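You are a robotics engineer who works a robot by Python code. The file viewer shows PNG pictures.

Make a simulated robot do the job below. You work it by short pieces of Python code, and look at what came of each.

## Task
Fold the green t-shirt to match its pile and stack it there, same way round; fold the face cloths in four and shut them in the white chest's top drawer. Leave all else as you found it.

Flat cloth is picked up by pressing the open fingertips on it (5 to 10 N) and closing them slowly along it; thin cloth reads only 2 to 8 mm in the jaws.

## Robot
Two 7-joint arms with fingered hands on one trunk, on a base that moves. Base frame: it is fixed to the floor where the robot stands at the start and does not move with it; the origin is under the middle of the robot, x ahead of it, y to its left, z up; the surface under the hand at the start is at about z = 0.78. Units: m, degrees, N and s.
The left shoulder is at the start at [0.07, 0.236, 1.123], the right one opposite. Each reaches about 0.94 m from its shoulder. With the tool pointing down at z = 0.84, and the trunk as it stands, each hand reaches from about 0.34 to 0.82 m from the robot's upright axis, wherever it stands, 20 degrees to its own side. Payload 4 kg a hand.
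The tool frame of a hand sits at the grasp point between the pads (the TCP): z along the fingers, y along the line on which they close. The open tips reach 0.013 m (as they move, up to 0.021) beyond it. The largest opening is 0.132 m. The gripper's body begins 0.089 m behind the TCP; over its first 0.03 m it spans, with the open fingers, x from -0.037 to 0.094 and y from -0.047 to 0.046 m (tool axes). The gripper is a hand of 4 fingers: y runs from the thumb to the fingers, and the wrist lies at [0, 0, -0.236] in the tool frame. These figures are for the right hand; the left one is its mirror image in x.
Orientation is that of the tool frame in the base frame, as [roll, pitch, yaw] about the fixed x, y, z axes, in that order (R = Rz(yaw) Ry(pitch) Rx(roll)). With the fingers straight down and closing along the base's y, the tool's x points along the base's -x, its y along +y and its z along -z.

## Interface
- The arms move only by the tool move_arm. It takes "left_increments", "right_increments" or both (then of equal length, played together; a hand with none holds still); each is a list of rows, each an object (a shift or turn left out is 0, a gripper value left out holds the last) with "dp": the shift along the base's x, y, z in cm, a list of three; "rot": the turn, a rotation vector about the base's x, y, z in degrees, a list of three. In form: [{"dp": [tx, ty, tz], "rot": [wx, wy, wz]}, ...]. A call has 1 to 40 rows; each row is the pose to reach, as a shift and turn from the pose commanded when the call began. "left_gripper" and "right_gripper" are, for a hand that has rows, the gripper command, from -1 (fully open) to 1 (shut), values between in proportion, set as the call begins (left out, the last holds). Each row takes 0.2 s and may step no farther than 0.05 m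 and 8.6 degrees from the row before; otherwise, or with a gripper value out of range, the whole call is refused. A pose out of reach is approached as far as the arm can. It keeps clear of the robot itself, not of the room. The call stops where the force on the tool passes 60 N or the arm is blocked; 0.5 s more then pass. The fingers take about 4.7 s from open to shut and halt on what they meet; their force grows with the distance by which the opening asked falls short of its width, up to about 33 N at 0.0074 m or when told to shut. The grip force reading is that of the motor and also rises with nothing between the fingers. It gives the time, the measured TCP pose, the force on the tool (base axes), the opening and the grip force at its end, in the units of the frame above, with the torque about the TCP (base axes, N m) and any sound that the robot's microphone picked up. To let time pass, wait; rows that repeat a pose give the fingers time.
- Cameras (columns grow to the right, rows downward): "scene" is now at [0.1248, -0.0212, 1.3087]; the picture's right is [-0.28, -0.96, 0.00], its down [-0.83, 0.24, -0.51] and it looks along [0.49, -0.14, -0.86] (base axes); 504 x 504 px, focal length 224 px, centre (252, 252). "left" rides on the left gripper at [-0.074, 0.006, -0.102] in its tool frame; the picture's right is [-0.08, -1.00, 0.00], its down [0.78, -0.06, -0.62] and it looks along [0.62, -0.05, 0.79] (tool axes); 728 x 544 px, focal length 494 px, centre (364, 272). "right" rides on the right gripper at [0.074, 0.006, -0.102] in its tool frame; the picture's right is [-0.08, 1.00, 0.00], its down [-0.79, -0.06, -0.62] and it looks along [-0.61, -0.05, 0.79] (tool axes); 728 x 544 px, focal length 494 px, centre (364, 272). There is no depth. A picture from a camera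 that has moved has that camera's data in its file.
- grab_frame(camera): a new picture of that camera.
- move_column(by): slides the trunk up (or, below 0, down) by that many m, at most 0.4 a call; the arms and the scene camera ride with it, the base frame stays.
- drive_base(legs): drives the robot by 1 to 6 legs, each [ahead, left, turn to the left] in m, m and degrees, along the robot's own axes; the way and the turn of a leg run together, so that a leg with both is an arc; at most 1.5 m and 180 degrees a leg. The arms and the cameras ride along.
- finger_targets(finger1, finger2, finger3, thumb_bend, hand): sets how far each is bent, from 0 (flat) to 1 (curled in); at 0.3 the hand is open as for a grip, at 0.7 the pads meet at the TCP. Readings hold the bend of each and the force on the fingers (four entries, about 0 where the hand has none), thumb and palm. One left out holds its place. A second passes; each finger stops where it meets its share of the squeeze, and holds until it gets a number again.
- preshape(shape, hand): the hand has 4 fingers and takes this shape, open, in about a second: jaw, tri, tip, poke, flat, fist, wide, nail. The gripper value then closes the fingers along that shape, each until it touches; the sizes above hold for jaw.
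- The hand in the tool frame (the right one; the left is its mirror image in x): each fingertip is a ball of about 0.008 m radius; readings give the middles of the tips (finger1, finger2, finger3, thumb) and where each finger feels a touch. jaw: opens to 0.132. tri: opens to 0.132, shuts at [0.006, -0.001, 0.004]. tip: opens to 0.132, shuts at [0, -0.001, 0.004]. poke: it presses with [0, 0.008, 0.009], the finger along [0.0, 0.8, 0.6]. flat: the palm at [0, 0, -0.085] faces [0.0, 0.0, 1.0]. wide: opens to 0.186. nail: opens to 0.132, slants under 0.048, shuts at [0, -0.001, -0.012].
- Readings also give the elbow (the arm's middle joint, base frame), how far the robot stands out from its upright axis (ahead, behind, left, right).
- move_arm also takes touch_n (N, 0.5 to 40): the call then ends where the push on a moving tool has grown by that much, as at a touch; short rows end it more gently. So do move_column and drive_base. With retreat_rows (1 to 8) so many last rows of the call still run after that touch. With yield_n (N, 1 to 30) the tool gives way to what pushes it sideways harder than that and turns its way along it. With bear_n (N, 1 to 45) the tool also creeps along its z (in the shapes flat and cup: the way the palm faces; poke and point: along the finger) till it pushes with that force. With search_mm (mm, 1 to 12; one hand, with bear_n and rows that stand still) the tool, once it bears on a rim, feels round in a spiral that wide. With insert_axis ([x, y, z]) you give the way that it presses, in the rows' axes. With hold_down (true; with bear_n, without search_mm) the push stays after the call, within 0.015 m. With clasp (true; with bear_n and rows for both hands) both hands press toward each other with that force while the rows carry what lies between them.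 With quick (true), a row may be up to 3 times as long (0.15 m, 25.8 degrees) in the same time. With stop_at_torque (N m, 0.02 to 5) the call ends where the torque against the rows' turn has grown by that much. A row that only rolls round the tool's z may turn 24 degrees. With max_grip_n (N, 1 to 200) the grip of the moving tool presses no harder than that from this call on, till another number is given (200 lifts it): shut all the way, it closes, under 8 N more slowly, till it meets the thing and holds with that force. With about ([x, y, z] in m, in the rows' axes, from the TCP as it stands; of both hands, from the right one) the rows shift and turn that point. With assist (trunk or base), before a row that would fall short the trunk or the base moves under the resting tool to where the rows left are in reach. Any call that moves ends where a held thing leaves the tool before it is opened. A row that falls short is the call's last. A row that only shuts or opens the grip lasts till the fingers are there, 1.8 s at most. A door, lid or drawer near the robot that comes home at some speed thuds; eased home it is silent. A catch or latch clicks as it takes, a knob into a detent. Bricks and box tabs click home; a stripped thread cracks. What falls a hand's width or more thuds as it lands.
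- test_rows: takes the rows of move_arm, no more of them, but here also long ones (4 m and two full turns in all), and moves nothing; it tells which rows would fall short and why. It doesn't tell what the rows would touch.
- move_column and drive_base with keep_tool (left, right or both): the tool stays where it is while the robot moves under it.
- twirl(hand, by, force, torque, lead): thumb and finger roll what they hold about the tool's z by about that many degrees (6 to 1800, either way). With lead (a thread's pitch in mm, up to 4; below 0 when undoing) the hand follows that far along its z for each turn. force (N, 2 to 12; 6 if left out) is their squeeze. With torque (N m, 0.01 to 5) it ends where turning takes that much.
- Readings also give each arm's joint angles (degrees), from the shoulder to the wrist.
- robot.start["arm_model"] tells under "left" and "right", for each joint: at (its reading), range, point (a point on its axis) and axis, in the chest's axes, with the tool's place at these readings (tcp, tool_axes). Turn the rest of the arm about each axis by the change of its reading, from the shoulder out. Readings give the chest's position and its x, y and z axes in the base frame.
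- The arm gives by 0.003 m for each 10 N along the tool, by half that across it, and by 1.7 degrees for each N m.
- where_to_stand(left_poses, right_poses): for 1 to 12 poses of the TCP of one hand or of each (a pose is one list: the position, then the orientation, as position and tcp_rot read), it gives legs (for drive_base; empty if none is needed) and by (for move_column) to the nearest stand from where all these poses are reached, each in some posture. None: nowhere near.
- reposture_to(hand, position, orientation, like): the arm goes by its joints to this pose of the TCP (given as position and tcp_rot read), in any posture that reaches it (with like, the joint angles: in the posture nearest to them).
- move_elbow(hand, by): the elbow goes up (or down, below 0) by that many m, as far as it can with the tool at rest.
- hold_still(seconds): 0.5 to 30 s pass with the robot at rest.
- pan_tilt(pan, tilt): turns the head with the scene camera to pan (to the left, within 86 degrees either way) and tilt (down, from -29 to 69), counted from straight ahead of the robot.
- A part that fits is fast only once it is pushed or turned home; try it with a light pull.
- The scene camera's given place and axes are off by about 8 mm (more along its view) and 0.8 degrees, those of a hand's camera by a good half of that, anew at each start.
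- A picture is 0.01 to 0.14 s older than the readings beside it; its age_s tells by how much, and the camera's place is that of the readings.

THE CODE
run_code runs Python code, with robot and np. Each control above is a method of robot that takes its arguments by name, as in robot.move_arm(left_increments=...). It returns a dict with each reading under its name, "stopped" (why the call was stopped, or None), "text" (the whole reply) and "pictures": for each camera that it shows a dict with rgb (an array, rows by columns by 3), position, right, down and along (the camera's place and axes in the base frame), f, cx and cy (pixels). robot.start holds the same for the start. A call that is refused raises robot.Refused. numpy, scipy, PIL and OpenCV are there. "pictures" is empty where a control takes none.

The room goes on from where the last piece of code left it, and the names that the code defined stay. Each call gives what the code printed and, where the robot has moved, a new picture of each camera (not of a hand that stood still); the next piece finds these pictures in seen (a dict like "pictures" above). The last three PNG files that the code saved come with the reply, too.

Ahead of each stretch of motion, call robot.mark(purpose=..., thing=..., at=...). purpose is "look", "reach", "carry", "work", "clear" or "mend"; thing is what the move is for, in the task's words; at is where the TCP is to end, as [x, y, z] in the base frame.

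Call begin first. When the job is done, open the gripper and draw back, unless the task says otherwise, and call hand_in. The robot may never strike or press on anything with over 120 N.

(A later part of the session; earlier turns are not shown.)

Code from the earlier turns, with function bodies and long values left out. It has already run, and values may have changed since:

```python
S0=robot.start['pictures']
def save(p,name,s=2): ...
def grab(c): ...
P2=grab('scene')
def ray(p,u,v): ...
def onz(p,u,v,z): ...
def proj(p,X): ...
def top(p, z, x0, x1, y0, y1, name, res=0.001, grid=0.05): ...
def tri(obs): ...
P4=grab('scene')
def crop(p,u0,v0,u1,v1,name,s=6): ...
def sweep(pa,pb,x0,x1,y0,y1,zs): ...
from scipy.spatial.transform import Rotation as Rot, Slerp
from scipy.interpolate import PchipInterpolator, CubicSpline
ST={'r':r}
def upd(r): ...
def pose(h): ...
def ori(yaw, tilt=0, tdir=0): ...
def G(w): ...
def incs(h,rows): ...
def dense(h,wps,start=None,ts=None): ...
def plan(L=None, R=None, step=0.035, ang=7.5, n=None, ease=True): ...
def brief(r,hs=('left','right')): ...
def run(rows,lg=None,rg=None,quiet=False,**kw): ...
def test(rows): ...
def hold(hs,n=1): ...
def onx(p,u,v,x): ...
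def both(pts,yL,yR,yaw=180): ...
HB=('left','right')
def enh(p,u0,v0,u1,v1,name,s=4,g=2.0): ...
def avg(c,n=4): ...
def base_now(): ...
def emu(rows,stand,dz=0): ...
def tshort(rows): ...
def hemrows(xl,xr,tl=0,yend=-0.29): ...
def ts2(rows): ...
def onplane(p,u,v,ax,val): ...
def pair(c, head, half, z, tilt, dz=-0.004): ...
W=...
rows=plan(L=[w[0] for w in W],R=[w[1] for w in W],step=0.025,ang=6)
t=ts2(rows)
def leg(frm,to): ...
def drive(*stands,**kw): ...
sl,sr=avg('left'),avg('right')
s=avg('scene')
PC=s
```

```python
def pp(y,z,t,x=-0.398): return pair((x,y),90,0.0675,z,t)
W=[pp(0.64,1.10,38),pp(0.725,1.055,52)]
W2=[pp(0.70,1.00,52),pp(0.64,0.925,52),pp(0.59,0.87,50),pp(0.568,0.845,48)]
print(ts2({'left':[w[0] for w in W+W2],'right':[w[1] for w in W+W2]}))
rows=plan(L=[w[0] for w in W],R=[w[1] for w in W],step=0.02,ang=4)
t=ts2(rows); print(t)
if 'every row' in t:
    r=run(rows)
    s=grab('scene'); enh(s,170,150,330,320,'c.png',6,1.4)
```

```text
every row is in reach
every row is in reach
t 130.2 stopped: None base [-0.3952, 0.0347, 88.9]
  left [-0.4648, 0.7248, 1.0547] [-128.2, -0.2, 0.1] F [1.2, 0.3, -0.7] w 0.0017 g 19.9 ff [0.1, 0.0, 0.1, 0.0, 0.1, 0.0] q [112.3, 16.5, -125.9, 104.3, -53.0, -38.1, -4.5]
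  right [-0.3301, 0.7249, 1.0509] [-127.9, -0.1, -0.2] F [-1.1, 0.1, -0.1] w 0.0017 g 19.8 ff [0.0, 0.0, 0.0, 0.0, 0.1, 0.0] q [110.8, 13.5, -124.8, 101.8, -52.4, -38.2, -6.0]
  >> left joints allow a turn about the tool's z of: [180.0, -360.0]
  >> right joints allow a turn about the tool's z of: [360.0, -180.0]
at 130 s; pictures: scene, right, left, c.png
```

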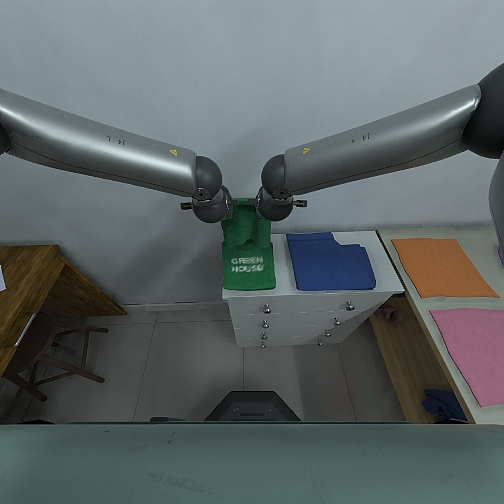

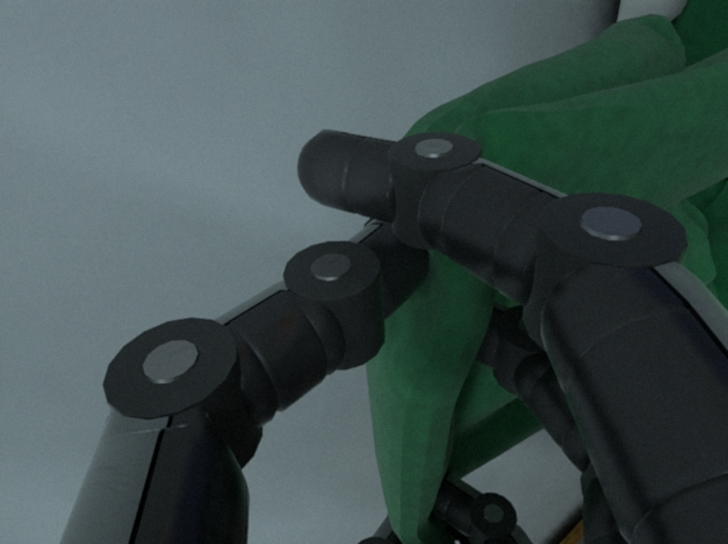

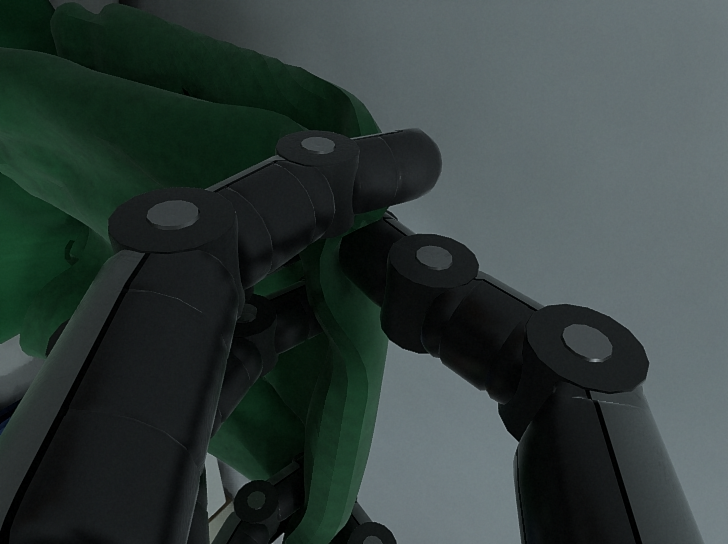

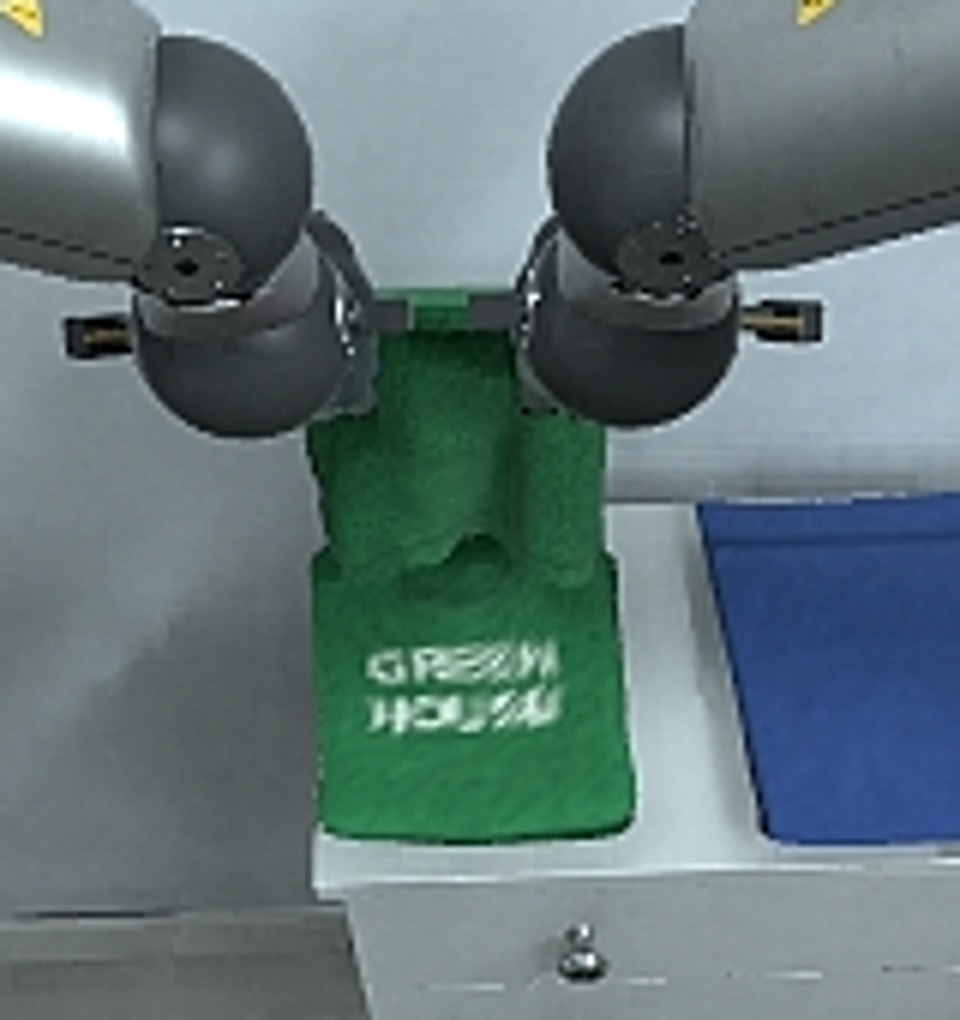

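```python
sl,sr=seen['left'],seen['right']
for z in (0.86,0.88): print('hem',z,onz(s,170+370/6,150+585/6,z).round(3),onz(s,170+570/6,150+585/6,z).round(3))
for x in (-0.48,-0.46): print('L collar half',x,onplane(sl,55,12,0,x).round(3),onplane(sl,125,6,0,x).round(3),'bulge',onplane(sl,345,92,0,x).round(3))
for x in (-0.31,-0.33): print('R collar half',x,onplane(sr,675,25,0,x).round(3),onplane(sr,425,115,0,x).round(3))
print('wall/chest back',onz(sr,617,15,0.767).round(3),onz(s,170+650/6,150+503/6,0.767).round(3))
```

```text
hem 0.86 [-0.46   0.693  0.86 ] [-0.337  0.691  0.86 ]
hem 0.88 [-0.458  0.677  0.88 ] [-0.338  0.675  0.88 ]
L collar half -0.48 [-0.48   0.757  0.842] [-0.48   0.791  0.844] bulge [-0.48   0.78   1.001]
L collar half -0.46 [-0.46   0.796  0.749] [-0.46   0.842  0.753] bulge [-0.46   0.827  0.963]
R collar half -0.31 [-0.31   0.736  0.885] [-0.31   0.741  1.013]
R collar half -0.33 [-0.33   0.772  0.799] [-0.33   0.78   0.977]
wall/chest back [-0.336  0.823  0.767] [-0.265  0.843  0.767]
at 130 s; pictures: none, as the robot has not moved
```

```python
W=[pp(0.772,1.035,52),pp(0.78,0.99,52),pp(0.745,0.975,52),pp(0.695,0.96,52)]
rows=plan(L=[w[0] for w in W],R=[w[1] for w in W],step=0.015,ang=4)
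t=ts2(rows); print(t)
if 'every row' in t:
    r=run(rows)
    s=grab('scene'); enh(s,190,180,310,320,'c.png',7,1.4)
```

```text
every row is in reach
t 135.0 stopped: None base [-0.3952, 0.0347, 88.9]
  left [-0.4667, 0.6949, 0.9594] [-127.7, 0.3, -0.3] F [1.3, 0.2, -0.6] w 0.0017 g 20.3 ff [0.0, 0.0, 0.1, 0.0, 0.0, 0.0] q [96.7, 19.0, -123.0, 103.6, -50.2, -52.7, -11.0]
  right [-0.3313, 0.6947, 0.9555] [-128.0, 0.0, 0.3] F [-1.4, 0.7, 0.4] w 0.0017 g 19.9 ff [0.0, 0.0, 0.1, 0.0, 0.1, 0.0] q [96.0, 15.7, -122.7, 101.1, -48.7, -51.6, -12.5]
  >> left joints allow a turn about the tool's z of: [180.0, -360.0]
  >> right joints allow a turn about the tool's z of: [360.0, -180.0]
at 135 s; pictures: scene, right, left, c.png
```

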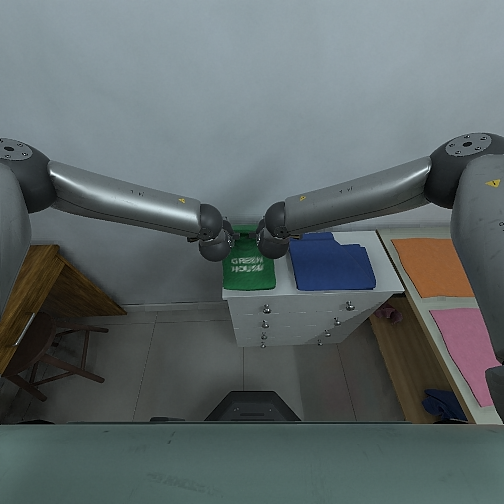

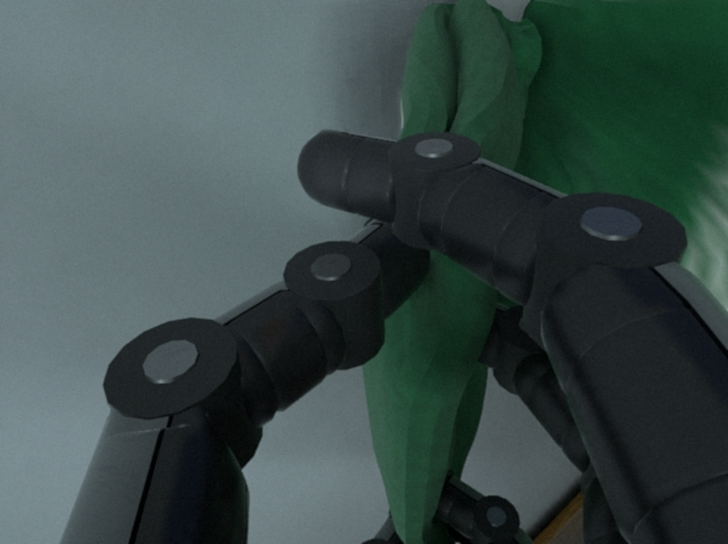

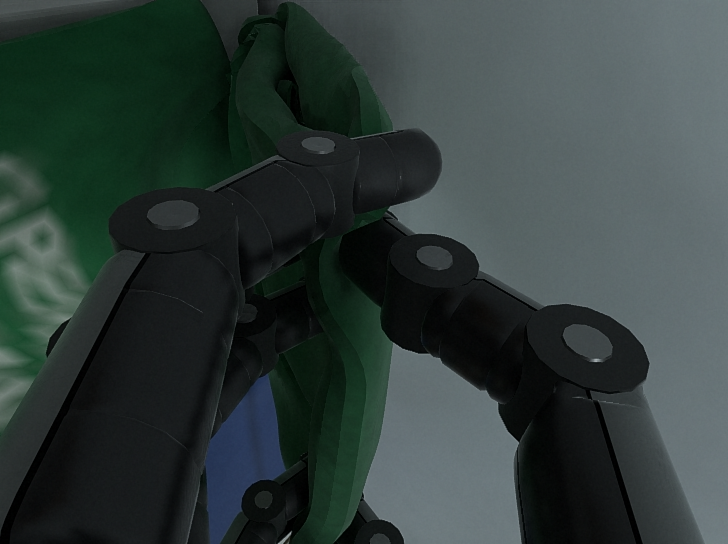

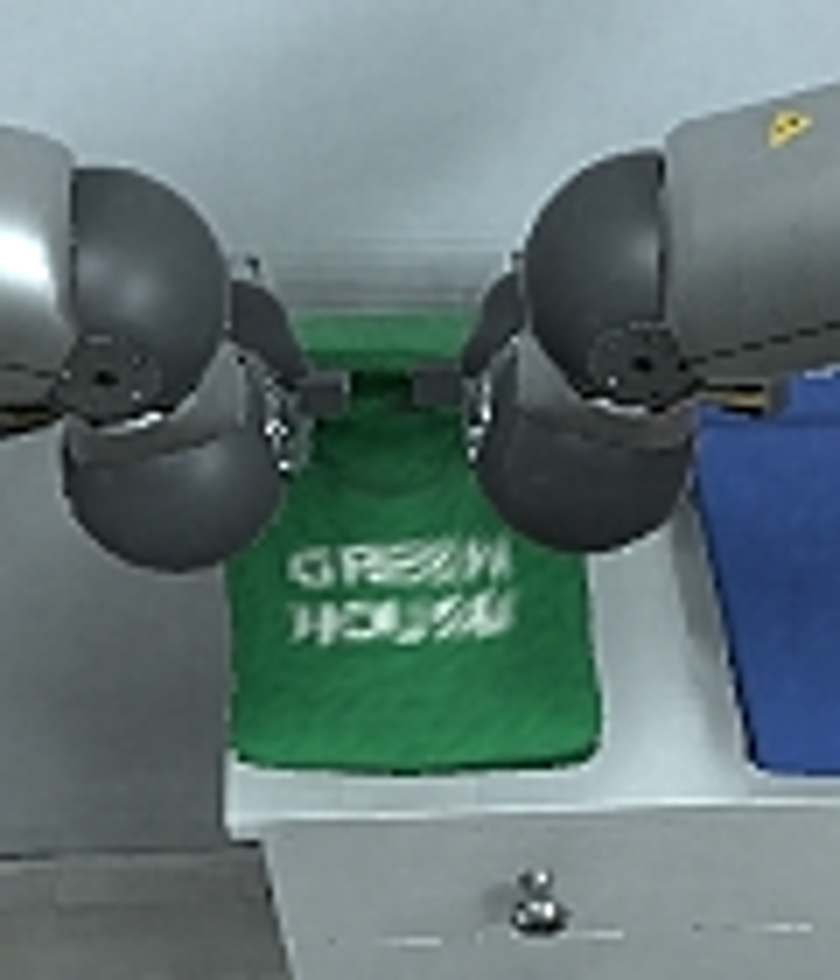

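```python
W=[pp(0.64,0.925,52),pp(0.59,0.878,52),pp(0.566,0.852,52)]
rows=plan(L=[w[0] for w in W],R=[w[1] for w in W],step=0.015,ang=4)
t=ts2(rows); print(t)
if 'every row' in t:
    r=run(rows)
    s=grab('scene'); enh(s,190,190,310,330,'c.png',7,1.4)
```

```text
every row is in reach
t 137.9 stopped: None base [-0.3952, 0.0347, 88.9]
  left [-0.4656, 0.5666, 0.8526] [-127.9, -0.2, 0.4] F [1.0, 0.6, -0.2] w 0.0017 g 20.3 ff [0.1, 0.1, 0.0, 0.0, 0.1, 0.0] q [78.1, 15.5, -123.8, 109.1, -63.7, -74.6, 7.1]
  right [-0.3305, 0.5661, 0.8486] [-128.0, 0.0, -0.1] F [-1.2, 0.4, 1.2] w 0.0017 g 19.9 ff [0.1, 0.5, 0.1, 0.1, 0.1, 0.0] q [79.1, 12.8, -125.5, 107.6, -57.8, -73.1, 2.1]
  >> left joints allow a turn about the tool's z of: [70.0, -360.0]
  >> right joints allow a turn about the tool's z of: [360.0, -60.0]
at 138 s; pictures: scene, right, left, c.png
```

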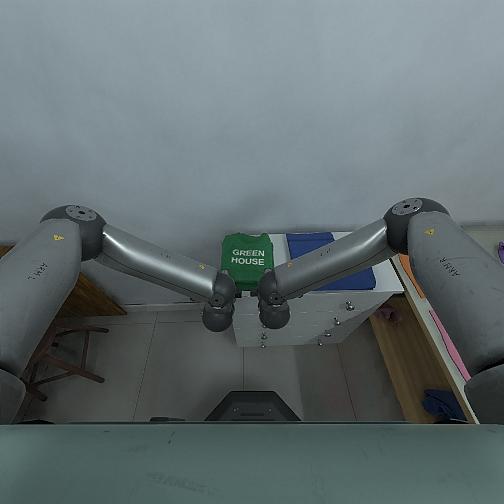

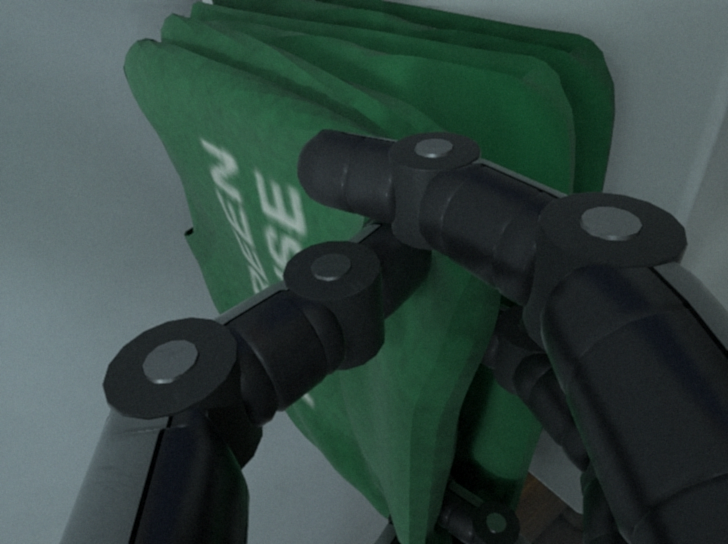

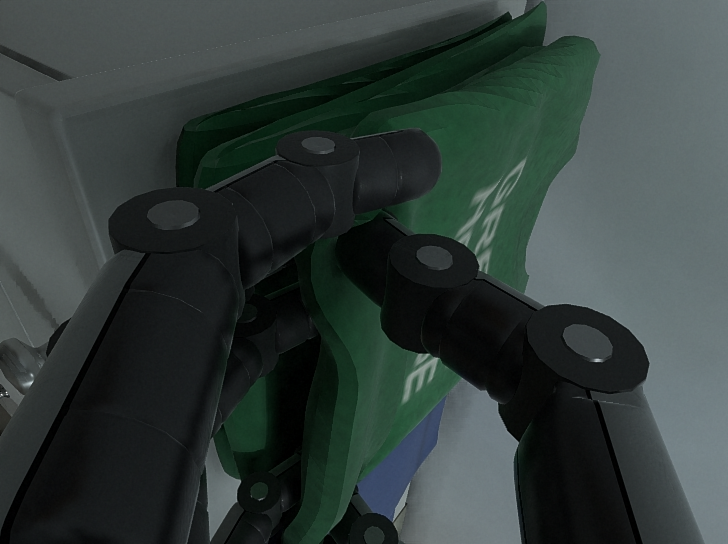

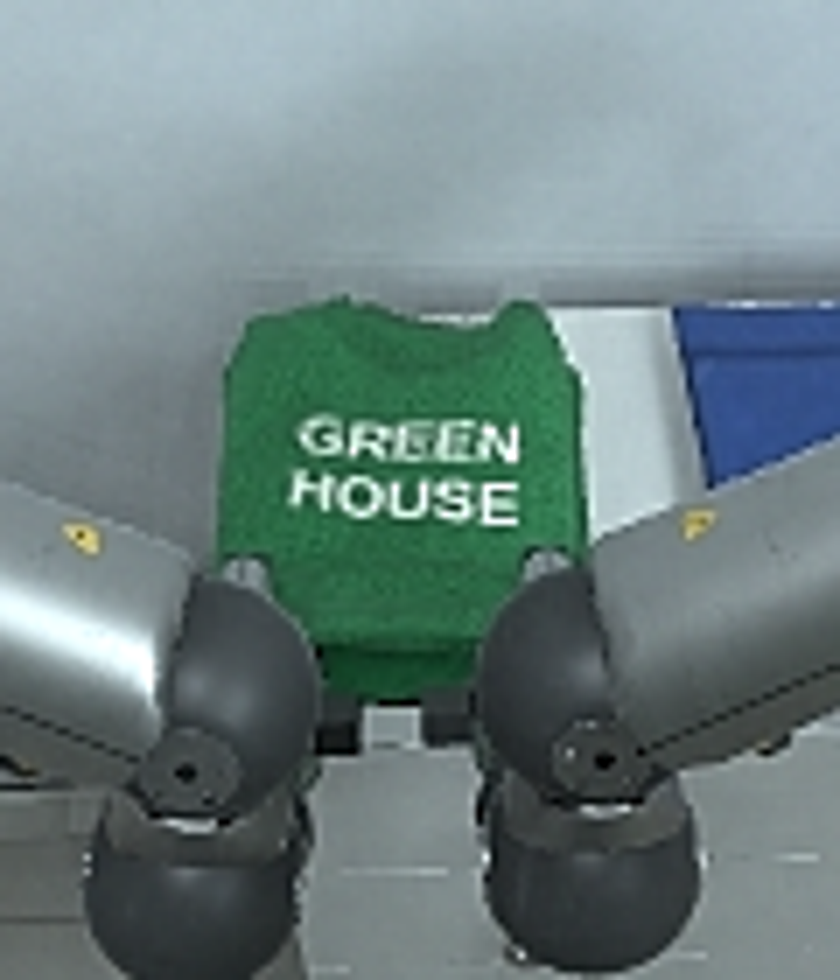

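```python
c=lambda u,v:(190+u/7,190+v/7)
print('fold',onz(s,*c(400,648),0.848).round(3),'pile front',onz(s,*c(400,698),0.805).round(3))
print('neck',onz(s,*c(340,297),0.835).round(3),onz(s,*c(525,301),0.835).round(3),'shoulder',onz(s,*c(250,320),0.835).round(3))
sl,sr=seen['left'],seen['right']
print('neck tri',tri([(s,*c(340,297)),(sr,186,233)]).round(3),'R shoulder',tri([(s,*c(525,301)),(sr,128,55)]).round(3))
print('pile corner R',onz(sr,548,65,0.81).round(3),'L',onz(sl,205,160,0.812).round(3))
print('print',tri([(s,*c(518,523)),(sr,258,170)]).round(3))
```

```text
fold [-0.404  0.551  0.848] pile front [-0.405  0.547  0.805]
neck [-0.438  0.792  0.835] [-0.331  0.787  0.835] shoulder [-0.489  0.775  0.835]
neck tri [-0.437  0.79   0.838] R shoulder [-0.325  0.791  0.834]
pile corner R [-0.291  0.546  0.81 ] L [-0.482  0.551  0.812]
print [-0.338  0.633  0.839]
at 138 s; pictures: none, as the robot has not moved
```

```python
a_,b_=pp(0.560,0.855,52)
r=run({'left':[a_],'right':[b_]},quiet=True)
robot.mark(purpose='clear',thing='green t-shirt',at=[-0.47,0.46,0.89])
W=[pp(0.560,0.857,52),pp(0.560,0.859,52),pp(0.560,0.861,52),pp(0.560,0.862,52),pp(0.559,0.862,52)]
r=run({'left':[w[0] for w in W],'right':[w[1] for w in W]},lg=G(0.032),rg=G(0.032))
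rows=plan(L=[((-0.466,0.525,0.866),ori(270,50,90)),((-0.49,0.49,0.90),ori(270,42,90))],R=[((-0.330,0.525,0.862),ori(270,50,90)),((-0.30,0.49,0.896),ori(270,42,90))],step=0.015)
print(ts2(rows))
r=run(rows)
s=avg('scene'); enh(s,190,190,310,330,'c.png',7,1.4); top(s,0.835,-0.56,-0.2,0.48,0.88,'t0.png',res=0.0005)
```

```text
t 140.9 stopped: None base [-0.3952, 0.0347, 88.9]
  left [-0.4656, 0.559, 0.8621] [-128.0, -0.2, -0.1] F [-0.3, 0.2, -0.4] w 0.033 g 0.1 ff [0.0, 0.0, 0.0, 0.0, 0.0, 0.1] q [75.6, 17.7, -119.2, 111.2, -69.3, -76.7, 7.8]
  right [-0.3299, 0.5583, 0.8581] [-128.1, 0.1, -0.1] F [0.1, 0.3, 0.2] w 0.0333 g 0.1 ff [0.1, 0.0, 0.0, 0.0, 0.0, 0.0] q [76.6, 15.1, -120.8, 109.5, -63.8, -75.4, 3.2]
  >> left joints allow a turn about the tool's z of: [60.0, -360.0]
  >> right joints allow a turn about the tool's z of: [360.0, -50.0]
every row is in reach
t 143.4 stopped: None base [-0.3952, 0.0347, 88.9]
  left [-0.4892, 0.4892, 0.9004] [-138.1, 0.1, -0.2] F [-0.2, 0.0, -0.4] w 0.033 g 0.1 ff [0.0, 0.1, 0.0, 0.0, 0.0, 0.0] q [16.4, 30.9, -47.1, 129.0, -65.3, -90.5, -59.8]
  right [-0.3, 0.4895, 0.8966] [-138.0, 0.1, 0.3] F [0.2, 0.0, 0.5] w 0.033 g 0.0 ff [0.0, 0.0, 0.0, 0.0, 0.0, 0.0] q [20.3, 30.3, -50.7, 127.1, -69.6, -88.9, -54.6]
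  >> left joints allow a turn about the tool's z of: [120.0, -300.0]
  >> right joints allow a turn about the tool's z of: [310.0, -120.0]
at 143 s; pictures: scene, right, left, c.png, t0.png
```

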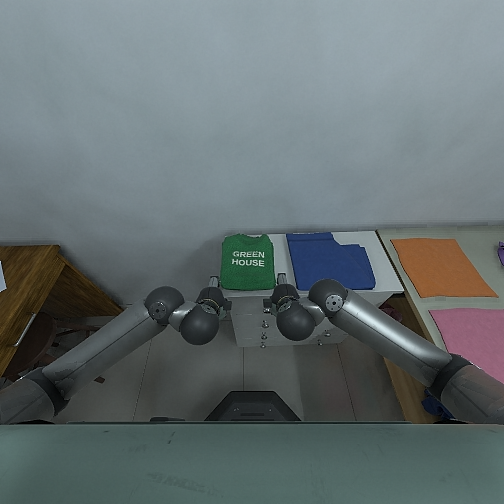

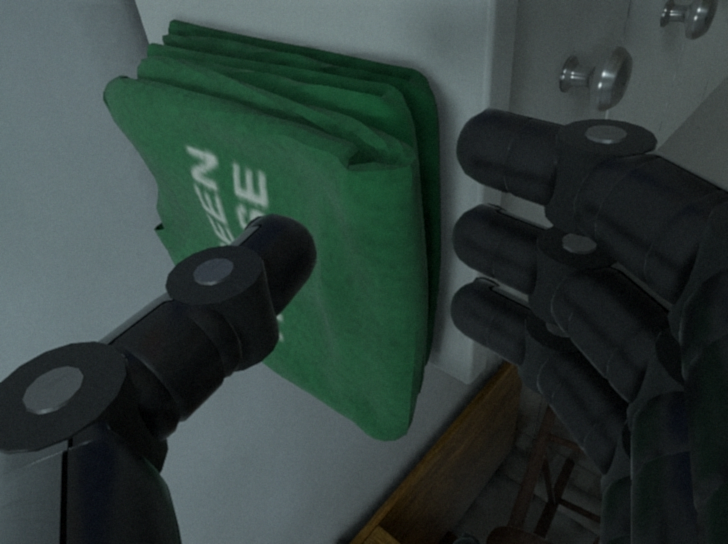

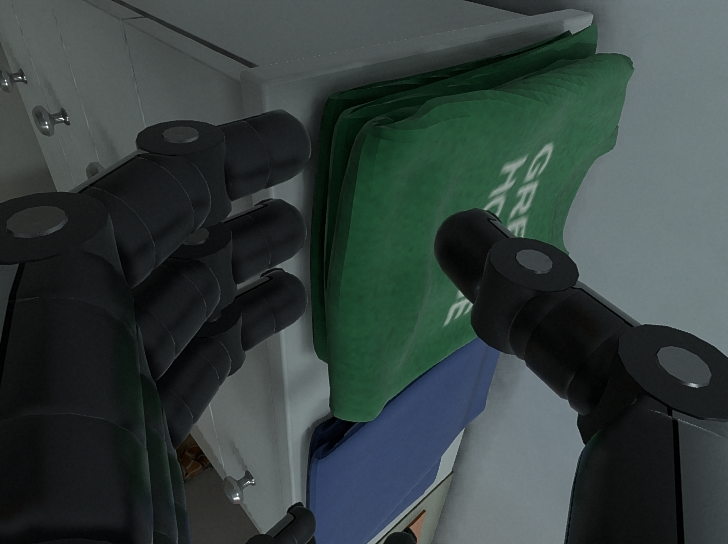

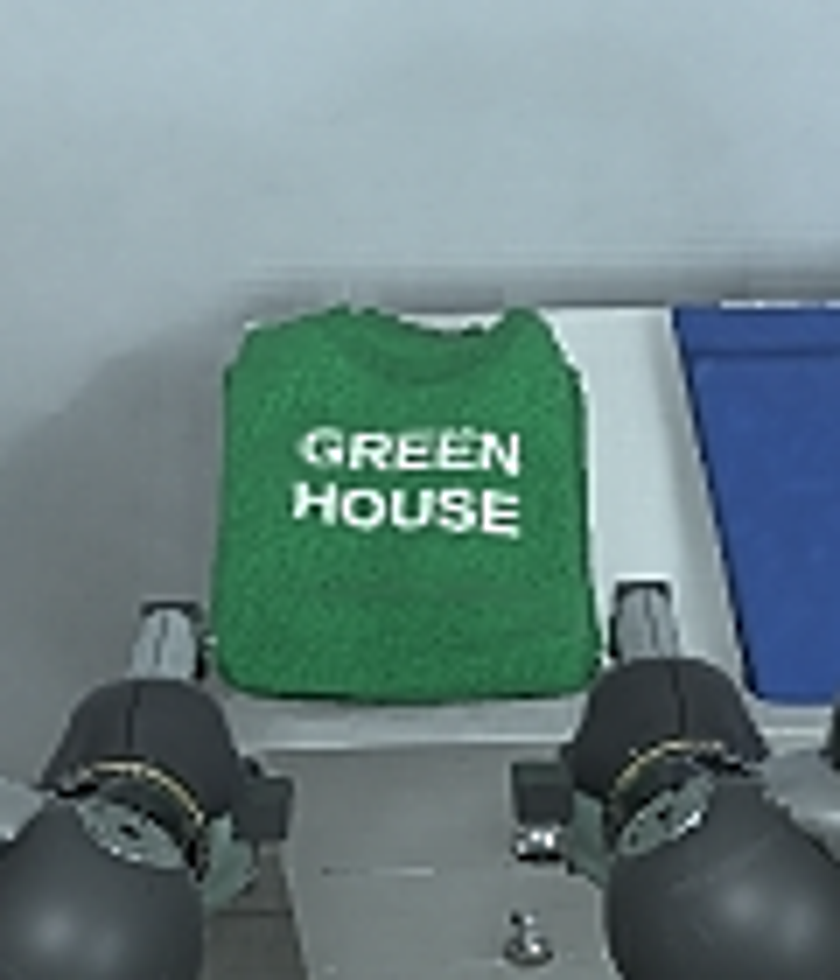

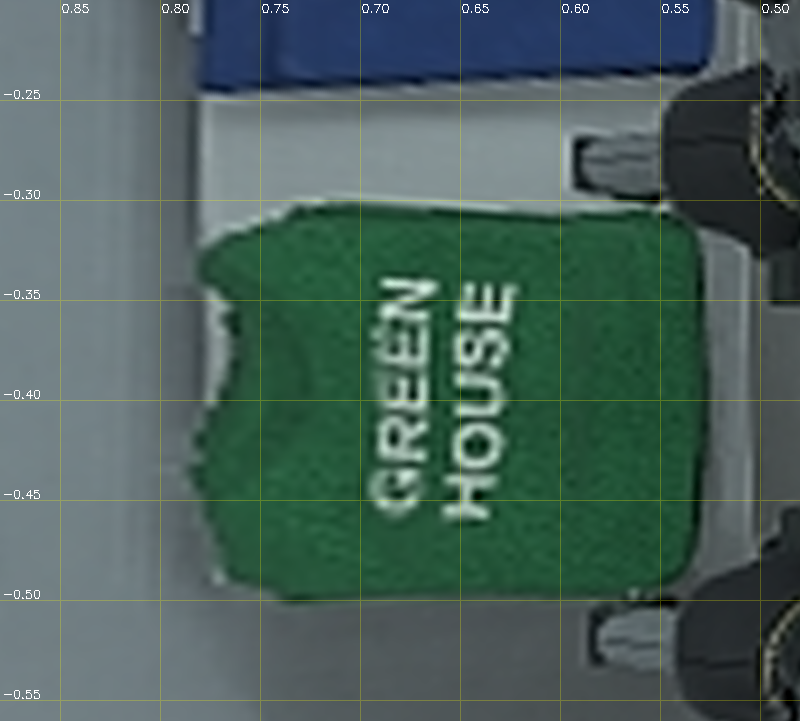

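```python
sl,sr=avg('left'),avg('right'); s=avg('scene')
print(ST['r']['left_elbow'],ST['r']['right_elbow'],ST['r']['chest position'],ST['r']['stands out'])
enh(sr,520,0,728,150,'c.png',5,1.8); enh(PC,240,280,400,360,'c2.png',7,1.3); enh(sl,170,420,330,544,'c3.png',6,2)
print('left knob head',tri([(sr,612,77),(PC,150+584/5,150+803/5)]).round(4),'base',tri([(sr,568,73),(PC,150+582/5,150+778/5)]).round(4))
print('right knob',tri([(sl,234,489),(PC,350.5,307.5)]).round(4))
```

```text
[-0.7869, 0.2199, 1.0181] [-0.0031, 0.224, 1.0229] [-0.3968, 0.0375, 1.309] [0.49, 0.29, 0.47, 0.47]
left knob head [-0.3273  0.5192  0.6648] base [-0.3287  0.5446  0.6598]
right knob [-0.0011  0.5306  0.6779]
at 143 s; pictures: c.png, c2.png, c3.png
```

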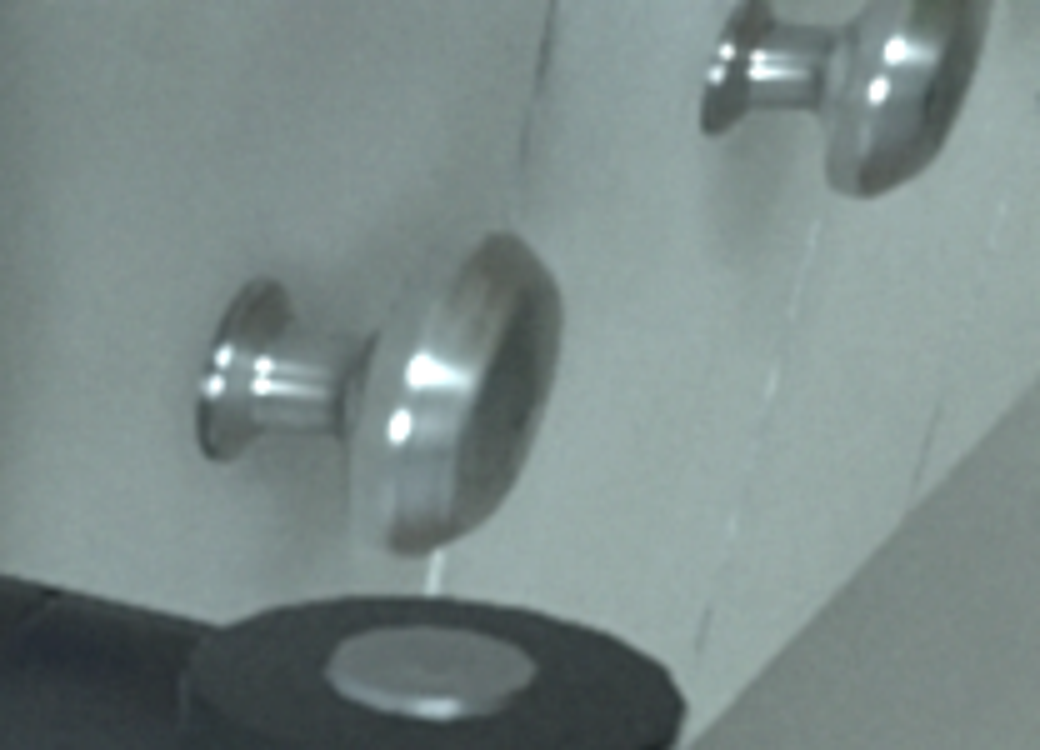

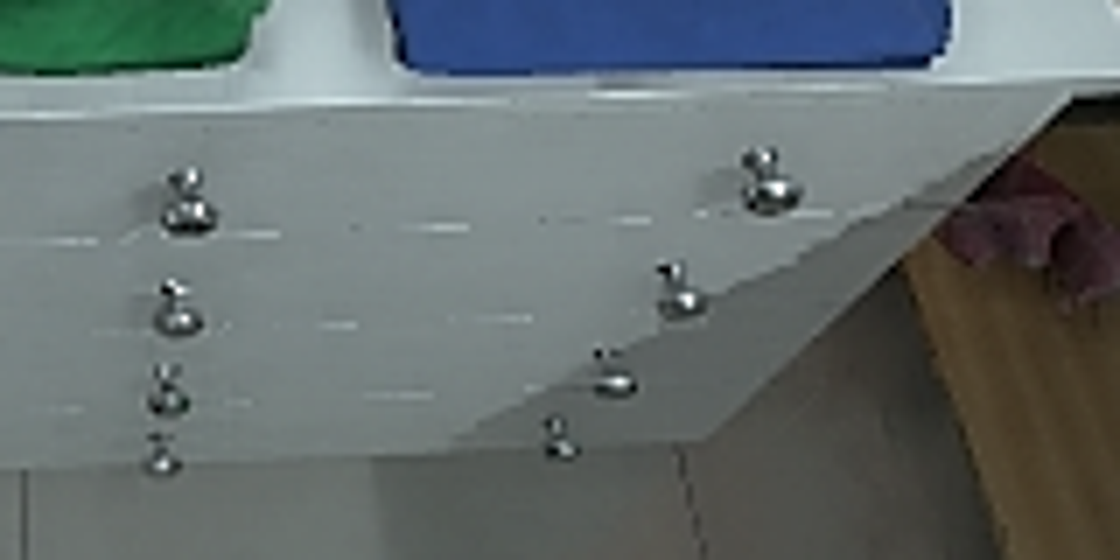

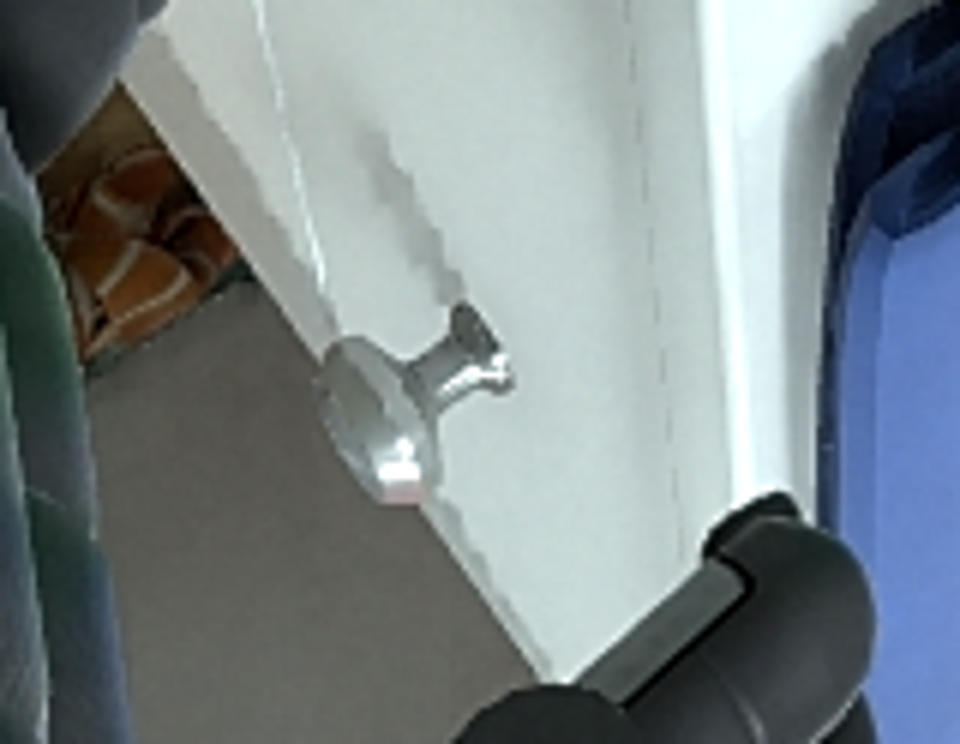

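```python
K=np.array([0.0,0.538,0.672])
for dz in (0,-0.1):
  for t in (80,88):
    o=ori(270,t,90); zt=o.apply([0,0,1])
    rows={'right':[((-0.15,0.43,0.85),ori(270,60,90)),(K-0.09*zt,o),(K,o),(K-[0,0.1,0],o),(K-[0,0.22,0],o)],
          'left':[((-0.55,0.46,0.95),ori(270,25,90))]+[((-0.60,0.45,1.0),ori(270,5,90))]*4}
    print(dz,t,tshort(emu(rows,(*base_now()[0],base_now()[1]),dz)))
```

```text
0 80 left hand would fall short: row 2, 3, 4, 5 (row 2: joint 6 at its end (1 is at the shoulder); short by 0.053 m and 15.0 degrees; another posture of the arm reaches the last pose; with assist the robot looks for a place from which  | right hand would fall short: row 2, 3, 4, 5 (row 2: joint 3, 6 at its end (1 is at the shoulder); short by 0.175 m and 16.0 degrees; another posture of the arm reaches the last pose; with assist the robot looks for a place from wh
0 88 left hand would fall short: row 2, 3, 4, 5 (row 2: joint 6 at its end (1 is at the shoulder); short by 0.053 m and 15.0 degrees; another posture of the arm reaches the last pose; with assist the robot looks for a place from which  | right hand would fall short: row 2, 3, 4, 5 (row 2: joint 3, 6 at its end (1 is at the shoulder); short by 0.192 m and 23.0 degrees; another posture of the arm reaches the last pose; with assist the robot looks for a place from wh
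-0.1 80 left hand would fall short: row 1, 2, 3, 4, 5 (row 1: the arm would meet the robot's body; short by 0.051 m and 5.0 degrees; another posture of the arm reaches the last pose; with assist the robot looks for a place from which the  | right hand would fall short: row 1, 2, 3, 4, 5 (row 1: joint 4, 5 at its end (1 is at the shoulder); short by 0.013 m and 1.0 degrees; another posture of the arm reaches the last pose; with assist the robot looks for a place from 
-0.1 88 left hand would fall short: row 1, 2, 3, 4, 5 (row 1: the arm would meet the robot's body; short by 0.051 m and 5.0 degrees; another posture of the arm reaches the last pose; with assist the robot looks for a place from which the  | right hand would fall short: row 1, 2, 3, 4, 5 (row 1: joint 4, 5 at its end (1 is at the shoulder); short by 0.013 m and 1.0 degrees; another posture of the arm reaches the last pose; with assist the robot looks for a place from
at 143 s; pictures: scene
```

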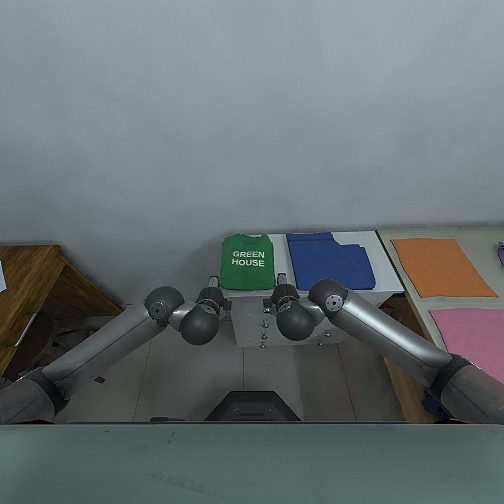

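```python
from scipy.optimize import least_squares
AM=robot.start['arm_model']
def fk_chest(h,q):
    m=AM[h]; Rt=np.eye(3); tt=np.zeros(3); pts=[]
    for i in range(7):
        ax=np.array(m['axis'][i]); ax=ax/np.linalg.norm(ax); p=np.array(m['point'][i])
        pts.append(Rt@p+tt)
        Ri=Rot.from_rotvec(ax*np.radians(q[i]-m['at'][i])).as_matrix()
        tt=Rt@(p-Ri@p)+tt; Rt=Rt@Ri
    A=np.array(m['tool_axes']).T
    return Rt@np.array(m['tcp'])+tt,Rt@A,np.array(pts)
def chest(stand=None,z=None):
    r=ST['r']
    if stand is None:
        c=np.array(r['chest position'],float); C=np.array(r['chest axes']).T
        if z is not None: c[2]=z
        return c,C
    return np.array([stand[0],stand[1],z or r['chest position'][2]]),Rot.from_euler('z',stand[2],degrees=True).as_matrix()
def fk(h,q,ch=None):
    c,C=ch or chest(); p,R,pts=fk_chest(h,q); return C@p+c,Rot.from_matrix(C@R),pts@C.T+c
def ik(h,p,R,q0,ch=None,w=0.002,margin=4):
    rg=np.array(AM[h]['range']); lo,hi=rg[:,0]+margin,rg[:,1]-margin; q0=np.array(q0,float); ch=ch or chest()
    def f(q):
        pp_,RR,_=fk(h,q,ch); return np.concatenate([(pp_-p)*100,(RR*R.inv()).as_rotvec()*20,(q-q0)*w])
    sol=least_squares(f,np.clip(q0,lo+.1,hi-.1),bounds=(lo,hi)); e=f(sol.x)
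    return sol.x,np.linalg.norm(e[:3])/100,np.degrees(np.linalg.norm(e[3:6])/20)
for h in HB:
    p,R,pts=fk(h,ST['r'][h+'_joint angles']); print(h,p.round(3),pose(h)[0],np.degrees((R*pose(h)[1].inv()).magnitude()).round(1),pts[3].round(3))
qr=ST['r']['right_joint angles']
for z in (1.309,1.2,1.1):
  for t,yaw in ((85,270),):
    o=ori(yaw,t,90)
    for q0 in (qr,[20,30,-20,90,0,0,-90],[60,50,-100,100,-60,-40,0]):
        out=[]
        for p in (K-[0,0.08,0],K,K-[0,0.22,0]):
            q,e,ea=ik('right',p,o,q0,chest(z=z)); q0=q; out.append((q.round(0).tolist(),round(e,3),round(ea,1)))
        print(z,out)
```

```text
left [-0.49   0.487  0.902] [-0.4892  0.4892  0.9004] 0.2 [-0.788  0.22   1.018]
right [-0.3    0.487  0.898] [-0.3     0.4895  0.8966] 0.3 [-0.004  0.223  1.024]
1.309 [([34.0, 15.0, -143.0, 49.0, -80.0, -111.0, 65.0], np.float64(0.027), np.float64(17.6)), ([41.0, 16.0, -143.0, 53.0, -80.0, -111.0, 63.0], np.float64(0.068), np.float64(17.2)), ([10.0, 7.0, -143.0, 18.0, -80.0, -111.0, 77.0], np.float64(0.01), np.float64(18.4))]
1.309 [([-14.0, 23.0, -27.0, 51.0, 40.0, 41.0, -133.0], np.float64(0.0), np.float64(0.0)), ([-3.0, 21.0, -28.0, 43.0, 34.0, 40.0, -134.0], np.float64(0.0), np.float64(0.0)), ([-29.0, 22.0, -22.0, 54.0, 47.0, 51.0, -129.0], np.float64(0.0), np.float64(0.0))]
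1.309 [([3.0, 22.0, -81.0, 19.0, 79.0, 10.0, -89.0], np.float64(0.0), np.float64(0.0)), ([9.0, 17.0, -56.0, 17.0, 63.0, 31.0, -101.0], np.float64(0.0), np.float64(0.0)), ([-17.0, 23.0, -52.0, 33.0, 80.0, 35.0, -100.0], np.float64(0.0), np.float64(0.0))]
1.2 [([57.0, 31.0, -143.0, 89.0, -80.0, -111.0, 51.0], np.float64(0.027), np.float64(20.3)), ([56.0, 24.0, -143.0, 76.0, -80.0, -111.0, 55.0], np.float64(0.015), np.float64(16.8)), ([55.0, 40.0, -143.0, 108.0, -71.0, -111.0, 36.0], np.float64(0.046), np.float64(32.3))]
1.2 [([-28.0, 39.0, -27.0, 86.0, 42.0, 21.0, -136.0], np.float64(0.0), np.float64(0.0)), ([-17.0, 37.0, -28.0, 80.0, 36.0, 18.0, -137.0], np.float64(0.0), np.float64(0.0)), ([-45.0, 38.0, -26.0, 88.0, 53.0, 32.0, -133.0], np.float64(0.0), np.float64(0.0))]
1.2 [([57.0, 31.0, -143.0, 89.0, -80.0, -111.0, 51.0], np.float64(0.027), np.float64(20.3)), ([56.0, 24.0, -143.0, 76.0, -80.0, -111.0, 55.0], np.float64(0.015), np.float64(16.8)), ([55.0, 40.0, -143.0, 108.0, -71.0, -111.0, 36.0], np.float64(0.046), np.float64(32.3))]
1.1 [([75.0, 45.0, -143.0, 118.0, -80.0, -111.0, 37.0], np.float64(0.028), np.float64(21.5)), ([74.0, 37.0, -143.0, 105.0, -80.0, -111.0, 43.0], np.float64(0.019), np.float64(16.6)), ([72.0, 59.0, -143.0, 136.0, -80.0, -111.0, 26.0], np.float64(0.046), np.float64(33.4))]
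1.1 [([-42.0, 46.0, -15.0, 109.0, 38.0, 11.0, -141.0], np.float64(0.0), np.float64(0.0)), ([-28.0, 44.0, -17.0, 103.0, 31.0, 6.0, -141.0], np.float64(0.0), np.float64(0.0)), ([-62.0, 45.0, -15.0, 111.0, 51.0, 25.0, -139.0], np.float64(0.0), np.float64(0.0))]
1.1 [([75.0, 45.0, -143.0, 118.0, -80.0, -111.0, 37.0], np.float64(0.028), np.float64(21.5)), ([74.0, 37.0, -143.0, 105.0, -80.0, -111.0, 43.0], np.float64(0.019), np.float64(16.6)), ([72.0, 59.0, -143.0, 136.0, -80.0, -111.0, 26.0], np.float64(0.046), np.float64(33.4))]
at 143 s; pictures: none, as the robot has not moved
```

```python
def jpath(h,qa,qb,n=9,ch=None):
    for s_ in np.linspace(0,1,n):
        q=np.array(qa)*(1-s_)+np.array(qb)*s_; p,R,pts=fk(h,q,ch)
        cam=p+R.apply([0.09*(1 if h=='right' else -1),0,-0.1])
        print('  %.2f'%s_,'tcp',p.round(3),'z',R.apply([0,0,1]).round(2),'cam',cam.round(2),'wrist',pts[5].round(2),'elbow',pts[3].round(2))
oK=ori(270,85,90)
qpre,e,ea=ik('right',K-[0,0.10,-0.01],oK,[-14,23,-27,51,40,41,-133]); print(qpre.round(0),e,ea)
jpath('right',qr,qpre)
ql=ST['r']['left_joint angles']
qrest,e,ea=ik('left',np.array([-0.62,0.47,0.98]),ori(270,5,90),[100,40,-110,120,-70,-10,-10]); print(qrest.round(0),e,ea)
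jpath('left',ql,qrest)
```

```text
[ -18.   25.  -27.   57.   41.   39. -133.] 1.5063845983878627e-06 0.0005604711186731889
  0.00 tcp [-0.3    0.487  0.898] z [-0.    0.67 -0.74] cam [-0.21  0.42  0.97] wrist [-0.3   0.33  1.07] elbow [-0.    0.22  1.02]
  0.12 tcp [-0.331  0.473  0.828] z [-0.14  0.48 -0.87] cam [-0.23  0.42  0.9 ] wrist [-0.3   0.36  1.03] elbow [-0.01  0.2   1.01]
  0.25 tcp [-0.355  0.479  0.78 ] z [-0.31  0.39 -0.87] cam [-0.24  0.43  0.83] wrist [-0.28  0.39  0.98] elbow [-0.01  0.18  1.  ]
  0.38 tcp [-0.356  0.505  0.743] z [-0.43  0.44 -0.79] cam [-0.24  0.45  0.77] wrist [-0.25  0.4   0.93] elbow [-0.01  0.15  1.  ]
  0.50 tcp [-0.32   0.538  0.711] z [-0.45  0.58 -0.67] cam [-0.21  0.46  0.72] wrist [-0.21  0.4   0.87] elbow [-0.02  0.13  0.99]
  0.62 tcp [-0.25   0.557  0.684] z [-0.37  0.75 -0.55] cam [-0.15  0.47  0.68] wrist [-0.16  0.38  0.81] elbow [-0.02  0.1   0.99]
  0.75 tcp [-0.158  0.549  0.667] z [-0.21  0.89 -0.4 ] cam [-0.06  0.45  0.66] wrist [-0.11  0.34  0.76] elbow [-0.02  0.08  0.99]
  0.88 tcp [-0.068  0.507  0.667] z [-0.07  0.97 -0.24] cam [0.02 0.41 0.66] wrist [-0.05  0.28  0.72] elbow [-0.02  0.05  0.99]
  1.00 tcp [0.    0.438 0.682] z [-0.    1.   -0.09] cam [0.09 0.34 0.69] wrist [0.  0.2 0.7] elbow [-0.03  0.02  1.  ]
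[ 104.   51. -111.  127.  -76.   -4.  -14.] 1.5398695781209845e-06 0.0004108697206911584
  0.00 tcp [-0.49   0.487  0.902] z [ 0.    0.67 -0.74] cam [-0.58  0.42  0.98] wrist [-0.49  0.33  1.08] elbow [-0.79  0.22  1.02]
  0.12 tcp [-0.452  0.498  0.917] z [ 0.15  0.66 -0.74] cam [-0.56  0.44  0.98] wrist [-0.49  0.34  1.09] elbow [-0.8   0.27  1.05]
  0.25 tcp [-0.433  0.499  0.925] z [ 0.25  0.61 -0.75] cam [-0.54  0.46  0.99] wrist [-0.49  0.36  1.1 ] elbow [-0.81  0.31  1.08]
  0.38 tcp [-0.433  0.497  0.928] z [ 0.3   0.53 -0.79] cam [-0.55  0.47  1.  ] wrist [-0.5   0.37  1.11] elbow [-0.82  0.34  1.13]
  0.50 tcp [-0.451  0.495  0.929] z [ 0.29  0.45 -0.85] cam [-0.56  0.48  1.  ] wrist [-0.52  0.39  1.13] elbow [-0.83  0.36  1.17]
  0.62 tcp [-0.484  0.492  0.932] z [ 0.23  0.37 -0.9 ] cam [-0.59  0.49  1.01] wrist [-0.54  0.41  1.15] elbow [-0.84  0.37  1.22]
  0.75 tcp [-0.527  0.489  0.941] z [ 0.15  0.28 -0.95] cam [-0.63  0.48  1.03] wrist [-0.56  0.42  1.17] elbow [-0.85  0.37  1.27]
  0.88 tcp [-0.574  0.482  0.957] z [ 0.07  0.19 -0.98] cam [-0.67  0.48  1.05] wrist [-0.59  0.44  1.19] elbow [-0.87  0.37  1.32]
  1.00 tcp [-0.62  0.47  0.98] z [-0.    0.09 -1.  ] cam [-0.71  0.46  1.08] wrist [-0.62  0.45  1.22] elbow [-0.88  0.35  1.36]
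at 143 s; pictures: none, as the robot has not moved
```

```python
def jrows(h,qs,step=0.04,ang=7.5):
    qs=np.array(qs,float); f=PchipInterpolator(np.arange(len(qs)),qs); tt=np.linspace(0,len(qs)-1,300)
    F=[fk(h,f(t))[:2] for t in tt]; off=pose(h)[0]-F[0][0]
    c=np.concatenate([[0],np.cumsum([max(np.linalg.norm(F[i+1][0]-F[i][0])/step,np.degrees((F[i+1][1]*F[i][1].inv()).magnitude())/ang) for i in range(299)])])
    N=int(np.ceil(c[-1])); idx=[int(np.argmin(abs(c-s_))) for s_ in np.linspace(0,c[-1],N+1)[1:]]
    return [(F[i][0]+off*(1-i/299),F[i][1]) for i in idx]
for qm in ([-5,25,-30,95,-50,-45,-70],[-10,28,-30,85,-20,-20,-90],[-15,28,-20,80,0,0,-110],[-20,25,-15,90,-30,-30,-80]):
    rr=jrows('right',[qr,qm,qpre]); P=np.array([p for p,_ in rr])
    print(qm,len(rr),'maxy',P[:,1].max().round(3),'mid',fk('right',qm)[0].round(2),ts2({'right':rr}))
lrows=plan(L=[((-0.55,0.49,0.95),ori(270,25,90)),((-0.62,0.50,0.98),ori(270,8,90))])
print(ts2(lrows))
```

```text
[-5, 25, -30, 95, -50, -45, -70] 23 maxy 0.479 mid [-0.31  0.37  0.65] every row is in reach
[-10, 28, -30, 85, -20, -20, -90] 20 maxy 0.478 mid [-0.25  0.44  0.61] every row is in reach
[-15, 28, -20, 80, 0, 0, -110] 19 maxy 0.52 mid [-0.11  0.52  0.66] every row is in reach
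[-20, 25, -15, 90, -30, -30, -80] 23 maxy 0.479 mid [-0.2   0.38  0.6 ] every row is in reach
left hand would fall short: row 5, 6, 7 (row 5: joint 6 at its end (1 is at the shoulder); short by 0.018 m and 4.0 degrees
at 143 s; pictures: scene
```

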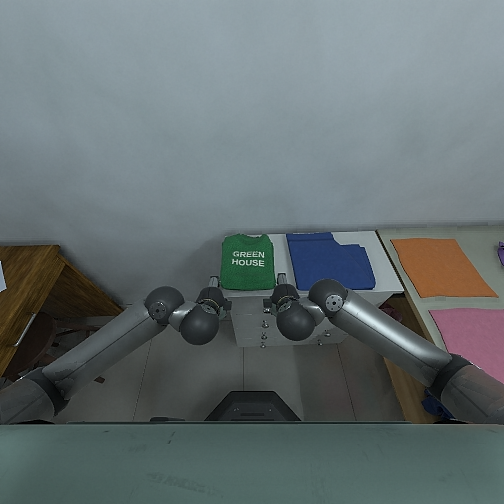

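```python
pre=K-[0,0.085,-0.008]
for W in ([((-0.29,0.43,0.76),ori(270,35,90)),((-0.18,0.42,0.67),ori(270,60,90)),(pre,oK)],
          [((-0.30,0.42,0.73),ori(270,30,100)),((-0.20,0.41,0.64),ori(270,55,100)),(pre,oK)],
          [((-0.30,0.44,0.75),ori(275,40,105)),((-0.22,0.44,0.66),ori(280,65,108)),(pre,oK)]):
    rows=plan(R=W,step=0.042)
    full={'right':rows['right']+[(K,oK),(K-[0,0.11,0],oK),(K-[0,0.23,0],oK)]}
    print(len(rows['right']),ts2(full))
```

```text
14 every row is in reach
15 every row is in reach
14 every row is in reach
at 143 s; pictures: scene
```

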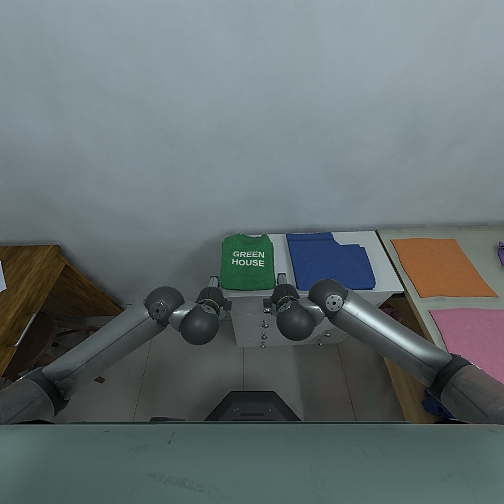

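```python
robot.mark(purpose='reach',thing="white chest's top drawer",at=[0.0,0.538,0.672])
rows=plan(R=[((-0.29,0.43,0.76),ori(270,35,90)),((-0.18,0.42,0.67),ori(270,60,90)),(pre,oK)],step=0.042)
r=run(rows,rg=G(0.062)); print(r['right_elbow'],r['chest position'])
s=avg('scene'); enh(s,270,260,420,400,'c.png',6,1.3)
```

```text
t 149.6 stopped: None base [-0.3952, 0.0347, 88.9]
  right [-0.0002, 0.4536, 0.6795] [-95.0, -0.2, -0.3] F [0.1, 0.3, 0.7] w 0.0617 g 0.0 ff [0.0, 0.0, 0.0, 0.0, 0.1, 0.1] q [-2.3, 28.8, -67.6, 38.8, 72.7, 17.5, -103.4]
  >> right joints allow a turn about the tool's z of: [360.0, -80.0]
[-0.018, 0.0958, 0.9909] [-0.396, 0.0365, 1.309]
at 150 s; pictures: scene, right, c.png
```

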